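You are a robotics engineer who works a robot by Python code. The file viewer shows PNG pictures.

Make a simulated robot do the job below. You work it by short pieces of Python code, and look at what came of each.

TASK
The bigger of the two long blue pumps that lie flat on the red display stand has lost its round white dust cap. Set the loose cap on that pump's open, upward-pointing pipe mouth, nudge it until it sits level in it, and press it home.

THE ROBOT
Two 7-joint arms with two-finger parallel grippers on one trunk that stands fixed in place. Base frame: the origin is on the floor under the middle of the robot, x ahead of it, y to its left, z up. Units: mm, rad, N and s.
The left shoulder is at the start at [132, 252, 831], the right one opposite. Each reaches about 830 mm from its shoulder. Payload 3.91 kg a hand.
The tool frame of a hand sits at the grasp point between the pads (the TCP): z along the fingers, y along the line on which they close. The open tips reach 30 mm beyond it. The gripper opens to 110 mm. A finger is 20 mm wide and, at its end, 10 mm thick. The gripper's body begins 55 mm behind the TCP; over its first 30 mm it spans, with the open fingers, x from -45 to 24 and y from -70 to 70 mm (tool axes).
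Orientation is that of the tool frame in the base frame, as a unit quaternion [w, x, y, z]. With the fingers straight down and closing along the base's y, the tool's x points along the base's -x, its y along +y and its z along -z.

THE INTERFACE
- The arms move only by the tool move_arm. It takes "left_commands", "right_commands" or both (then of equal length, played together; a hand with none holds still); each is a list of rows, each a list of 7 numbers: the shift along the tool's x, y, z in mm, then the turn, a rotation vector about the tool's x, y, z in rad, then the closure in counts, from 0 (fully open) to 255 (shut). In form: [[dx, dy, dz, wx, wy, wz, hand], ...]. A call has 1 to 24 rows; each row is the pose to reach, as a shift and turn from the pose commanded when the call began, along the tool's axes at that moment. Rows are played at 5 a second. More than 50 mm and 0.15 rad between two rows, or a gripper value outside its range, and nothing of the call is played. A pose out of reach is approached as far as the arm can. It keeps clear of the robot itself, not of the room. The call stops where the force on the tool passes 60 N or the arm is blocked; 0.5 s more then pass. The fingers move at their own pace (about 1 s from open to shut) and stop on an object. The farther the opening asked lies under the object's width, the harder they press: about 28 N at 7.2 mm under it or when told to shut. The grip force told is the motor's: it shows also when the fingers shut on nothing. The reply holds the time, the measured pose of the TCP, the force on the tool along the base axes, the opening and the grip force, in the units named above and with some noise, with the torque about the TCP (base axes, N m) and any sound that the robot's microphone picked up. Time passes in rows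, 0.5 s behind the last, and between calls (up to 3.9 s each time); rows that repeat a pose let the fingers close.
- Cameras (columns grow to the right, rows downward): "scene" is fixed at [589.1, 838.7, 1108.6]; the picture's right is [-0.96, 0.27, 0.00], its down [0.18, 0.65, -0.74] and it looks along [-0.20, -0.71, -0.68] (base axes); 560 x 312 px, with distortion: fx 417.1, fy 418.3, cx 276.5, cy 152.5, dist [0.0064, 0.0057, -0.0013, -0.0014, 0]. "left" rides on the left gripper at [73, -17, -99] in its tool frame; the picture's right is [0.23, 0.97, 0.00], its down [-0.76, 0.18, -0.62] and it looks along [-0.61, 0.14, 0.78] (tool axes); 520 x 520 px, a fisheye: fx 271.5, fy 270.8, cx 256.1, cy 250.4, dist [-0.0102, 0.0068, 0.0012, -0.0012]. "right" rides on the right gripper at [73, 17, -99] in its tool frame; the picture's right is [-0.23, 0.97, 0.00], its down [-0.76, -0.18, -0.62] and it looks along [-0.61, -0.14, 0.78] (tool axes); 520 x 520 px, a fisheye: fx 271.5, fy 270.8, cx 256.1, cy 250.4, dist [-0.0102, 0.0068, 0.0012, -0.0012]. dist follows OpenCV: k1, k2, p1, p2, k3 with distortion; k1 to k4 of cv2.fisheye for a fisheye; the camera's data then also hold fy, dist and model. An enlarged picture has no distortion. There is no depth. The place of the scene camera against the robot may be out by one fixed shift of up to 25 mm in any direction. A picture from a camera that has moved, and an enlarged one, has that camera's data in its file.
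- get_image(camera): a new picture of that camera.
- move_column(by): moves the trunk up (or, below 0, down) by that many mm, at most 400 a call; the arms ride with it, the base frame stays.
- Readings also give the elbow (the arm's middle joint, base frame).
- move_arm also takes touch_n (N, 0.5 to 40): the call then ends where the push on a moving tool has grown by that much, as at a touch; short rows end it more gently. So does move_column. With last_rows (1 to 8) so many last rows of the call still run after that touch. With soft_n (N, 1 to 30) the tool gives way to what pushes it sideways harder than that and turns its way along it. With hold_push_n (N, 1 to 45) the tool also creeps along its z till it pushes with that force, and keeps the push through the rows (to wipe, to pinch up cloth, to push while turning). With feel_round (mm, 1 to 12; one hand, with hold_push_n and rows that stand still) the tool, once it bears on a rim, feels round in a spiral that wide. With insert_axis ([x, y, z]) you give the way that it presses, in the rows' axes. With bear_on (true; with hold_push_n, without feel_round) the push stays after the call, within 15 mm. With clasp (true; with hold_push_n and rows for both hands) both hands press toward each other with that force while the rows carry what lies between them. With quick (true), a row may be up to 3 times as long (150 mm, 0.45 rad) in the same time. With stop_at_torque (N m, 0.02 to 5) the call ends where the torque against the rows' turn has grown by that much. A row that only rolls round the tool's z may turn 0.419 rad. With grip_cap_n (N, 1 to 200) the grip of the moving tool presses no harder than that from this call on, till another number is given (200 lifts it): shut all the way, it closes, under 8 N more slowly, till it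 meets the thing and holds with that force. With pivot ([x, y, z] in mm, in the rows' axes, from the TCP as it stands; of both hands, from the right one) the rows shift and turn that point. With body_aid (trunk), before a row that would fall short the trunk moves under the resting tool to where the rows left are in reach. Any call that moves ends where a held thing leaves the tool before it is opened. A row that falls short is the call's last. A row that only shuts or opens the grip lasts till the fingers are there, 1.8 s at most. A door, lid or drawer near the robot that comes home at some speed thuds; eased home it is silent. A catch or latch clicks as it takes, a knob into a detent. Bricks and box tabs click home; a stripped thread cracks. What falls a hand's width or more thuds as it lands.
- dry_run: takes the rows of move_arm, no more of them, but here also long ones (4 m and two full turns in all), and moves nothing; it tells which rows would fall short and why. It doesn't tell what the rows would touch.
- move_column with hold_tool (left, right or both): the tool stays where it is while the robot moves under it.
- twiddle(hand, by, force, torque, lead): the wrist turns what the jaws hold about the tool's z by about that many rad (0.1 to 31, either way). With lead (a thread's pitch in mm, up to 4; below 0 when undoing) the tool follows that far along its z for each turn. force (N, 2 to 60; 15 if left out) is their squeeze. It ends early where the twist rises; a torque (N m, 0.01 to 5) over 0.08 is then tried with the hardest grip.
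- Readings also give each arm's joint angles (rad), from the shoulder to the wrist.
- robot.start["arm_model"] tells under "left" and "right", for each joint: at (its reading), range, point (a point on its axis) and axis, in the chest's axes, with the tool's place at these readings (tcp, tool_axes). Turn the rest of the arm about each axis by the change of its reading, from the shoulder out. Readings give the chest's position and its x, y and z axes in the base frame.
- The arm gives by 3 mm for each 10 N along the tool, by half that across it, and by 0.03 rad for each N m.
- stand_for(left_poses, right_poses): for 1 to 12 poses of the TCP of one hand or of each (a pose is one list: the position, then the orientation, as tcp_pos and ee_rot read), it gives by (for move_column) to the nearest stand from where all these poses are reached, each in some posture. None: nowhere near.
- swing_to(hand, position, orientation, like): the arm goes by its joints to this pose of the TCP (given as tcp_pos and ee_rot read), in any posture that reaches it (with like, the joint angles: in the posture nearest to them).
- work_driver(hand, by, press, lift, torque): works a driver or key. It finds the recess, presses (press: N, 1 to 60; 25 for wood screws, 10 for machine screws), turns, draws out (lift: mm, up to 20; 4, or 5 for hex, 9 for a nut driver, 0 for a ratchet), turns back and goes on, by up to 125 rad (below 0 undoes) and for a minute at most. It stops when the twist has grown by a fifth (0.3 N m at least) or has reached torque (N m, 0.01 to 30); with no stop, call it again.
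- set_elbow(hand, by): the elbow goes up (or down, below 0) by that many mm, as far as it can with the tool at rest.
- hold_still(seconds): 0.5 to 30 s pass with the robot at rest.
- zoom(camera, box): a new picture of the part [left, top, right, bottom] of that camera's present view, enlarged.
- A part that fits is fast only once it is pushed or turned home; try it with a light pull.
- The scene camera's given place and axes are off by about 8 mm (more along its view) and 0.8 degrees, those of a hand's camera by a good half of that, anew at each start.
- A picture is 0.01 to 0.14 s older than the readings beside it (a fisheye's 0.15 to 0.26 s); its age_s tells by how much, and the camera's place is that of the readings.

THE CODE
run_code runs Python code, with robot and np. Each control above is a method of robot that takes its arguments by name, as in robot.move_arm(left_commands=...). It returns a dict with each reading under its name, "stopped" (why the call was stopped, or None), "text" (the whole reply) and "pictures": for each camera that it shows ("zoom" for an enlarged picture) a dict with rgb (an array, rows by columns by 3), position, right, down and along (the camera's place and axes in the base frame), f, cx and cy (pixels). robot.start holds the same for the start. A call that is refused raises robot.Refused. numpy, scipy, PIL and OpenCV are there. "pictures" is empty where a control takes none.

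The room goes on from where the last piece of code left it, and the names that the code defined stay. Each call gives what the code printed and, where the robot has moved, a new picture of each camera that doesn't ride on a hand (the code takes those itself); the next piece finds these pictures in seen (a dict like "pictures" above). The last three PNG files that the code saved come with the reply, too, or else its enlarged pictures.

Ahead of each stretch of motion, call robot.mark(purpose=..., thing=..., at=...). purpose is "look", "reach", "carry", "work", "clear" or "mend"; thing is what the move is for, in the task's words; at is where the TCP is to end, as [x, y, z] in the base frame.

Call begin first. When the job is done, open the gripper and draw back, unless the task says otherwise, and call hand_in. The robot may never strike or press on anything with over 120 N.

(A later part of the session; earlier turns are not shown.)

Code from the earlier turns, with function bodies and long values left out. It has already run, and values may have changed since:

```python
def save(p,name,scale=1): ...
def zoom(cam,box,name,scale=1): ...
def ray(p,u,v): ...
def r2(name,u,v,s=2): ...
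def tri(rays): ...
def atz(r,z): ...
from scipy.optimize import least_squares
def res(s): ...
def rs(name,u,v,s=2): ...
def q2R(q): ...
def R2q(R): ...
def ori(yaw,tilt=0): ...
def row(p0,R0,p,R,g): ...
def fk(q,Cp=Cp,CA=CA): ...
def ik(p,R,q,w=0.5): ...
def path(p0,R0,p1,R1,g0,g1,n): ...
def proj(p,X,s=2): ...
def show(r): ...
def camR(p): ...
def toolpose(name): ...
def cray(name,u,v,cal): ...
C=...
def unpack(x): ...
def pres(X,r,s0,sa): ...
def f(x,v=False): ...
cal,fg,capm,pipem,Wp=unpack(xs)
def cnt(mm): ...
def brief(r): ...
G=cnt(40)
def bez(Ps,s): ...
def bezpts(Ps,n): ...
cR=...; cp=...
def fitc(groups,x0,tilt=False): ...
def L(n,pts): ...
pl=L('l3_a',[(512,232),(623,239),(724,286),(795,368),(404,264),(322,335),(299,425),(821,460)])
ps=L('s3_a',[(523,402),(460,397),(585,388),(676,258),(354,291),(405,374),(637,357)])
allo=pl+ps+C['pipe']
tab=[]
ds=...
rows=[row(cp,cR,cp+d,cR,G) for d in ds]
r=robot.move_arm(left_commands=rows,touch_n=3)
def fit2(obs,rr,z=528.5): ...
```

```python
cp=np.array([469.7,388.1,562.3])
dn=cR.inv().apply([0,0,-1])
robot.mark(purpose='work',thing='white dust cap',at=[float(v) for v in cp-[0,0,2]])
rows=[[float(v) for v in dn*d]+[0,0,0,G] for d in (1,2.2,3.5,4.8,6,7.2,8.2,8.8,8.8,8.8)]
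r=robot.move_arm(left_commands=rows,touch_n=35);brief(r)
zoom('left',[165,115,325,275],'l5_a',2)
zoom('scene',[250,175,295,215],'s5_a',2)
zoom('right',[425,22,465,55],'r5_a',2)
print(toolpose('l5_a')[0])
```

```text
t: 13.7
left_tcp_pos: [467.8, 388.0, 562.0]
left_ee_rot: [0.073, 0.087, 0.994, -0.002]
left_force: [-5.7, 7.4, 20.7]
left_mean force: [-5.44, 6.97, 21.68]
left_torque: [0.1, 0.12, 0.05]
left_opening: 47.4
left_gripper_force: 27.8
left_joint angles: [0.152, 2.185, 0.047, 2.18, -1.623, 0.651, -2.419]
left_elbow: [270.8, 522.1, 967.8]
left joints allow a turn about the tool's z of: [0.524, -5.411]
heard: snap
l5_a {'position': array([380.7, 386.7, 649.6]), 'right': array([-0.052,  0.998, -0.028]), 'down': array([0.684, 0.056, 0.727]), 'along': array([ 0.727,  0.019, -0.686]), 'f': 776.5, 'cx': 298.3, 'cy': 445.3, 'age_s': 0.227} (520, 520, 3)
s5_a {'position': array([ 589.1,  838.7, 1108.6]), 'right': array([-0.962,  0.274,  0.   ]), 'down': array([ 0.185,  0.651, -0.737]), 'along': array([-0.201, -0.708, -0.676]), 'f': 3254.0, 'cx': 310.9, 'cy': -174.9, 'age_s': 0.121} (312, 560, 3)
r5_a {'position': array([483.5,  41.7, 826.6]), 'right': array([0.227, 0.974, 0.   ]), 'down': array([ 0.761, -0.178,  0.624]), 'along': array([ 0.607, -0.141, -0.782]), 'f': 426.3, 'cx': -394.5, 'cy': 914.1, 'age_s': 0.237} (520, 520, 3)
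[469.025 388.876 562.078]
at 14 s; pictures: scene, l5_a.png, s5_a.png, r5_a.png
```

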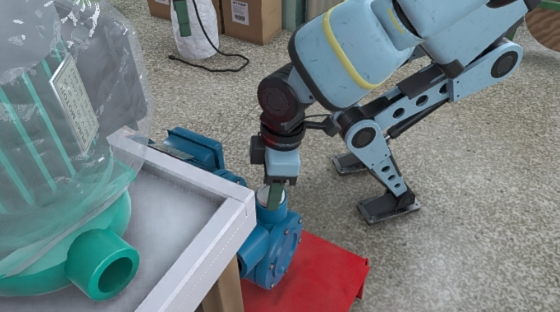

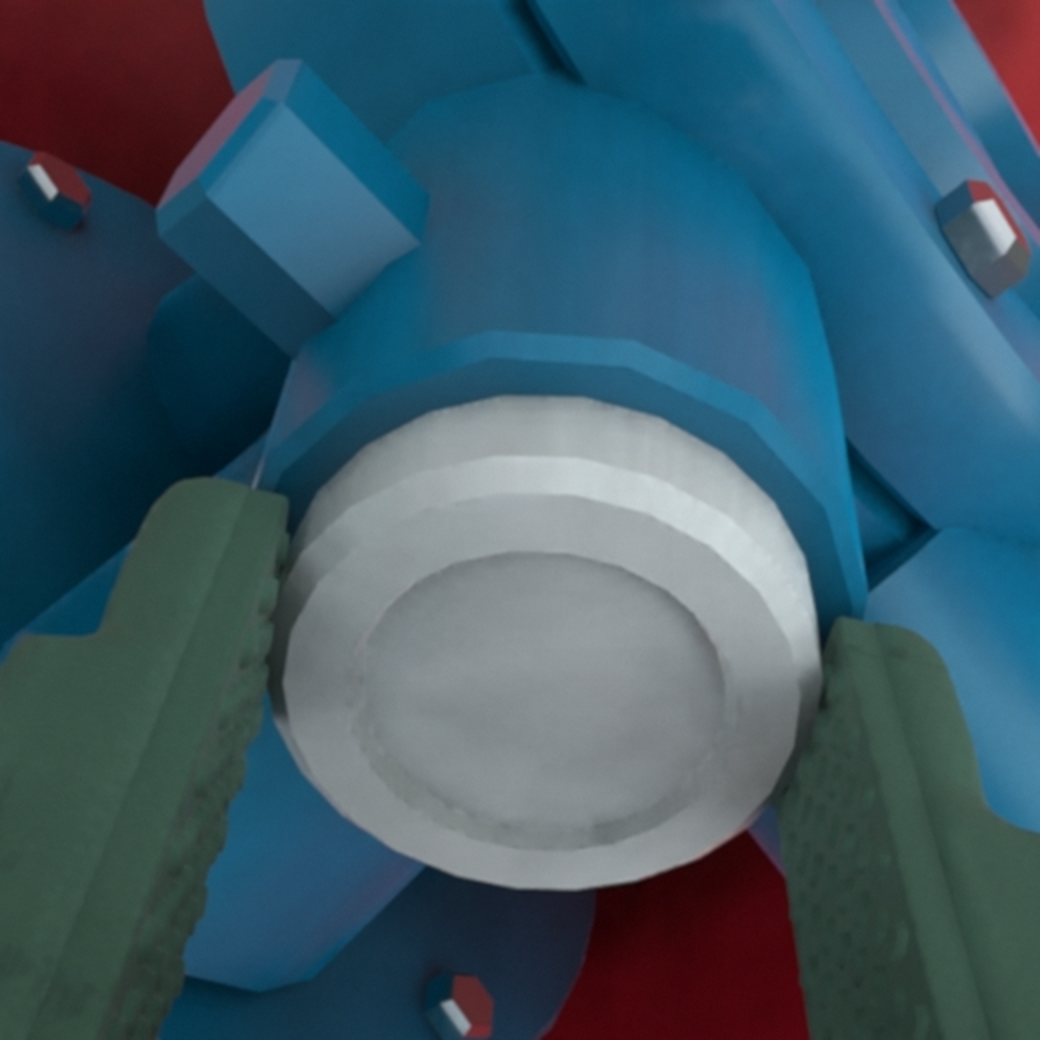

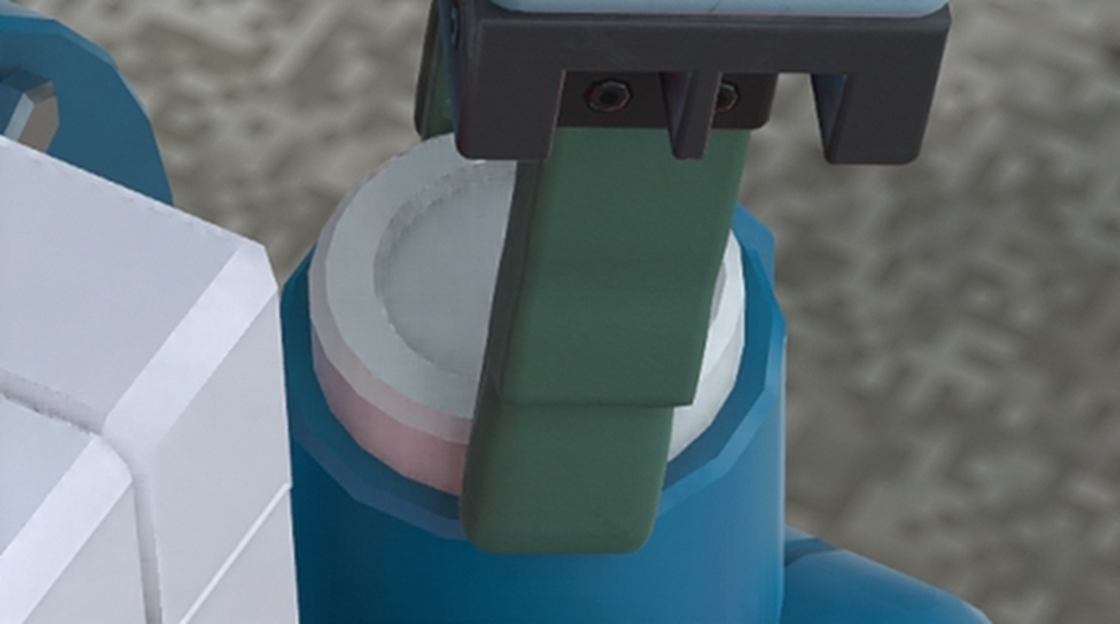

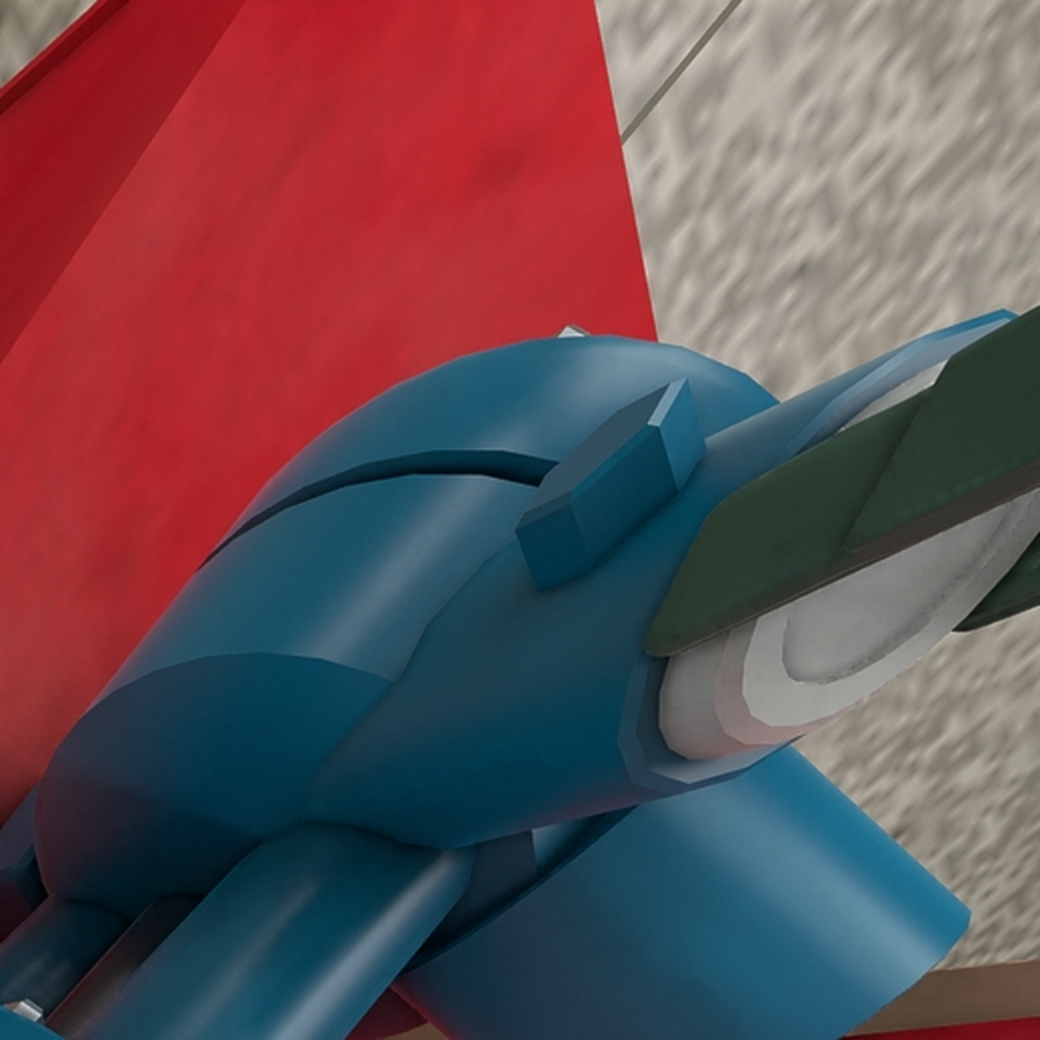

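```python
robot.mark(purpose='work',thing='white dust cap',at=[float(v) for v in cp])
rows=[[float(v) for v in -dn*d]+[0,0,0,G] for d in (2.5,5.5,7.8,9.0,9.0,9.0)]
r=robot.move_arm(left_commands=rows);brief(r)
zoom('left',[165,115,325,275],'l6_a',2)
zoom('scene',[250,175,295,215],'s6_a',2)
```

```text
t: 15.0
left_tcp_pos: [467.9, 388.1, 562.0]
left_ee_rot: [0.071, 0.087, 0.994, -0.003]
left_force: [-4.4, 3.4, -2.8]
left_mean force: [-3.64, 3.1, -2.13]
left_torque: [0.12, 0.02, 0.06]
left_opening: 47.4
left_gripper_force: 27.5
left_joint angles: [0.155, 2.187, 0.047, 2.182, -1.618, 0.654, -2.419]
left_elbow: [270.8, 522.1, 967.8]
left joints allow a turn about the tool's z of: [0.524, -5.411]
l6_a {'position': array([380.5, 384.8, 648.9]), 'right': array([-0.053,  0.998, -0.026]), 'down': array([0.687, 0.055, 0.725]), 'along': array([ 0.725,  0.02 , -0.689]), 'f': 776.5, 'cx': 298.3, 'cy': 445.3, 'age_s': 0.222} (520, 520, 3)
s6_a {'position': array([ 589.1,  838.7, 1108.6]), 'right': array([-0.962,  0.274,  0.   ]), 'down': array([ 0.185,  0.651, -0.737]), 'along': array([-0.201, -0.708, -0.676]), 'f': 3254.0, 'cx': 310.9, 'cy': -174.9, 'age_s': 0.116} (312, 560, 3)
at 15 s; pictures: scene, l6_a.png, s6_a.png
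```

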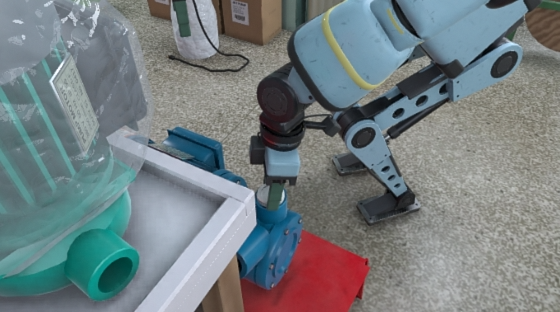

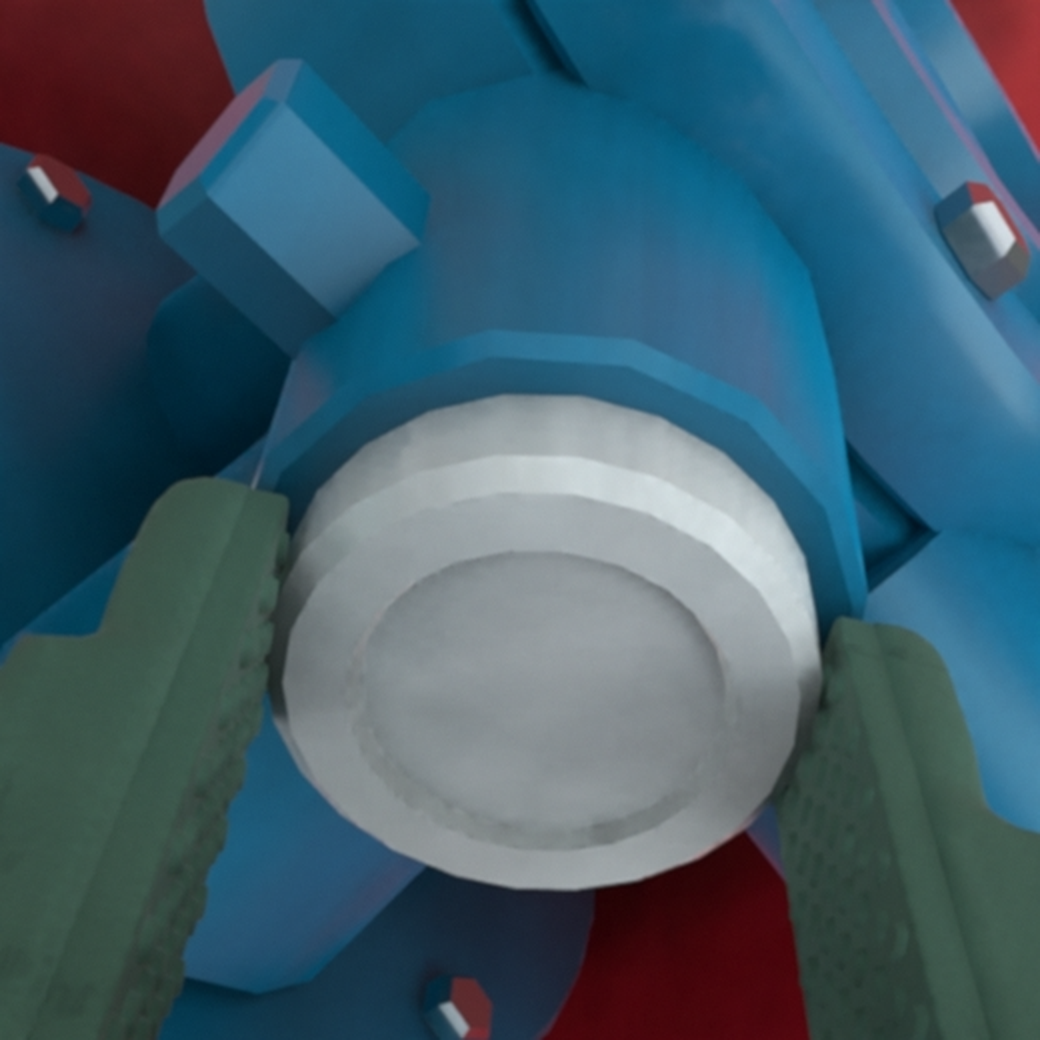

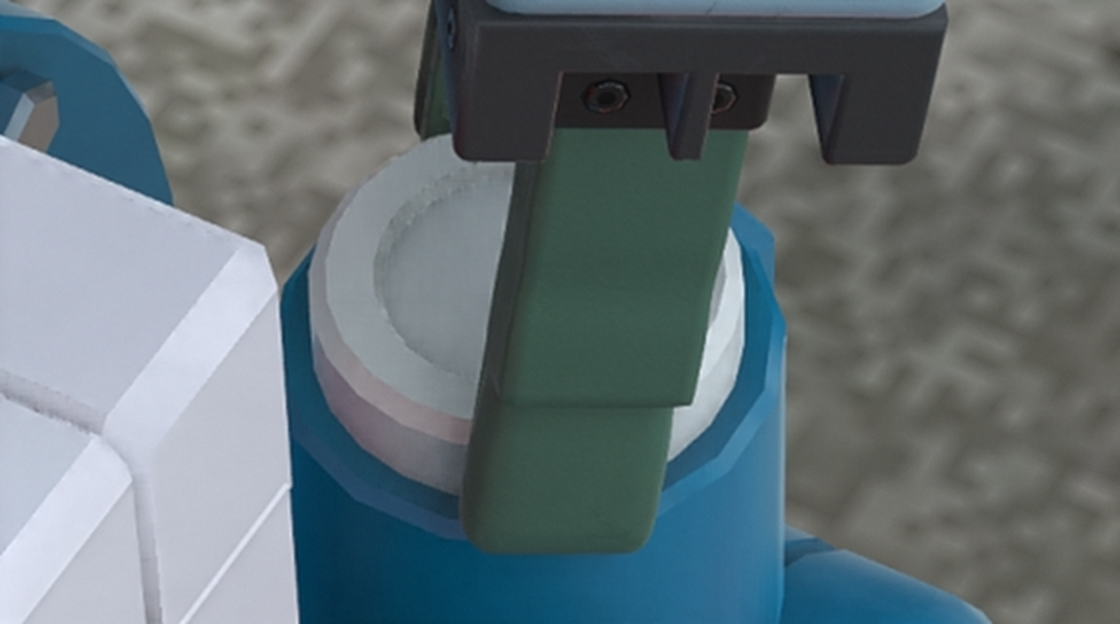

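```python
cp=cp+[0,0,0.2]
end=np.array([420,398,690.])
rows=[row(cp,cR,cp+[-0.6,0.4,-0.6],cR,cnt(68))]
for u,b in bezpts(np.array([cp,cp+[-3,0.5,50],end+[22,-4,-35],end]),8):
    rows.append(row(cp,cR,b,cR,cnt(68+42*u) if u<0.999 else 0))
dr=robot.dry_run(left_commands=rows)['text'];print(dr)
if 'every row' in dr:
    robot.mark(purpose='clear',thing='white dust cap',at=[float(v) for v in end])
    r=robot.move_arm(left_commands=rows);brief(r);cp=end
    zoom('left',[170,120,310,260],'l7_a',2)
    zoom('scene',[250,175,295,215],'s7_a',2)
    r=robot.get_image(camera='right');save(r['pictures']['right'],'right7.png',2)
```

```text
every row is in reach
t: 17.8
left_tcp_pos: [419.7, 398.1, 689.2]
left_ee_rot: [0.071, 0.087, 0.994, -0.007]
left_force: [-0.2, 0.1, 0.6]
left_torque: [0.0, 0.0, -0.03]
left_opening: 107.9
left_gripper_force: 0.1
left_joint angles: [0.855, 2.185, -0.237, 2.344, -1.255, 0.93, -2.707]
left_elbow: [147.5, 527.9, 1020.4]
left joints allow a turn about the tool's z of: [0.349, -5.934]
l7_a {'position': array([331.4, 396.5, 778.1]), 'right': array([-0.052,  0.998, -0.033]), 'down': array([0.686, 0.06 , 0.725]), 'along': array([ 0.726,  0.015, -0.688]), 'f': 894.1, 'cx': 322.3, 'cy': 486.8, 'age_s': 0.216} (520, 520, 3)
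s7_a {'position': array([ 589.1,  838.7, 1108.6]), 'right': array([-0.962,  0.274,  0.   ]), 'down': array([ 0.185,  0.651, -0.737]), 'along': array([-0.201, -0.708, -0.676]), 'f': 3254.0, 'cx': 310.9, 'cy': -174.9, 'age_s': 0.11} (312, 560, 3)
at 18 s; pictures: scene, l7_a.png, s7_a.png, right7.png
```

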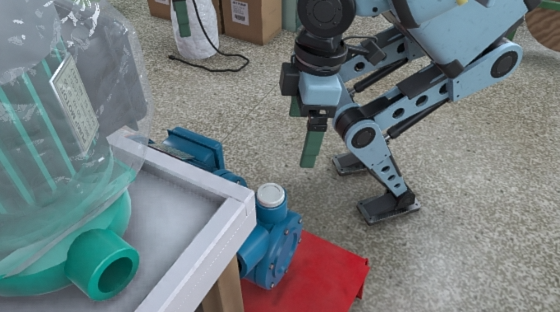

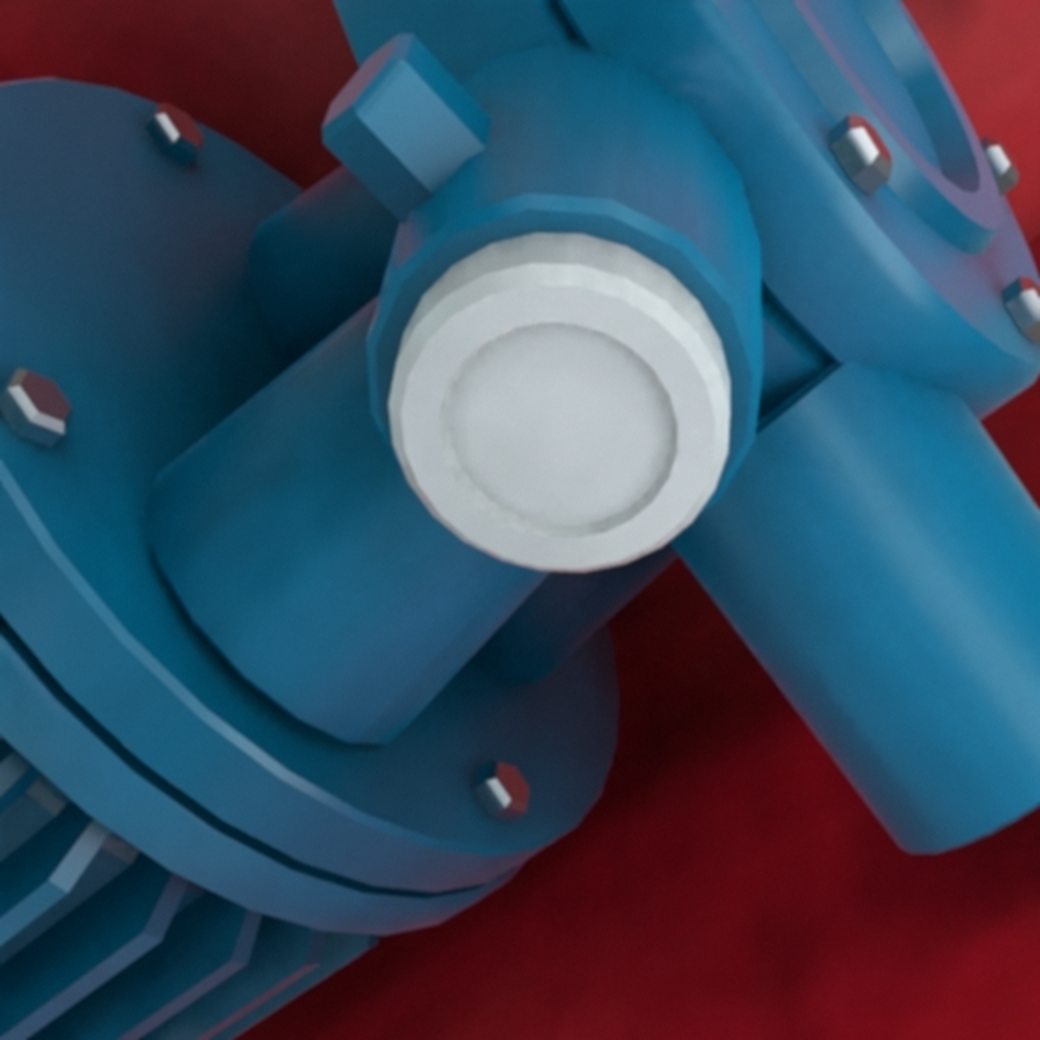

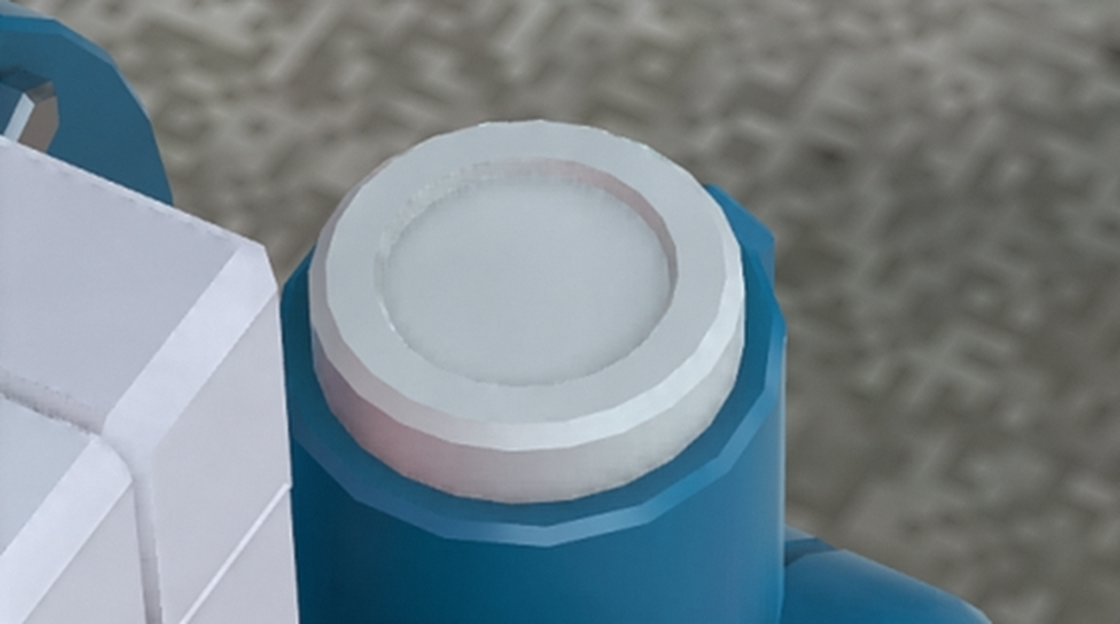

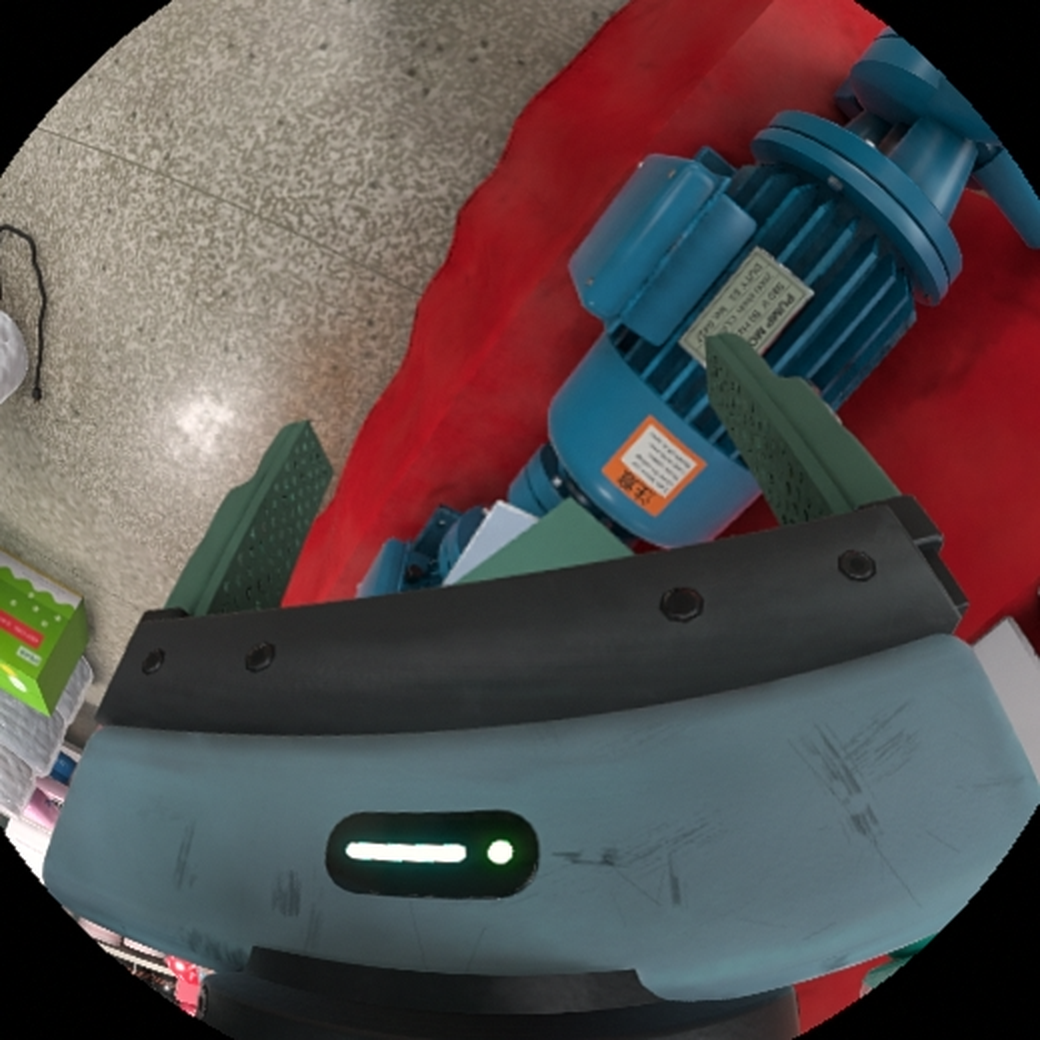

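Request:
hand_in()

```text
Handed in.
```

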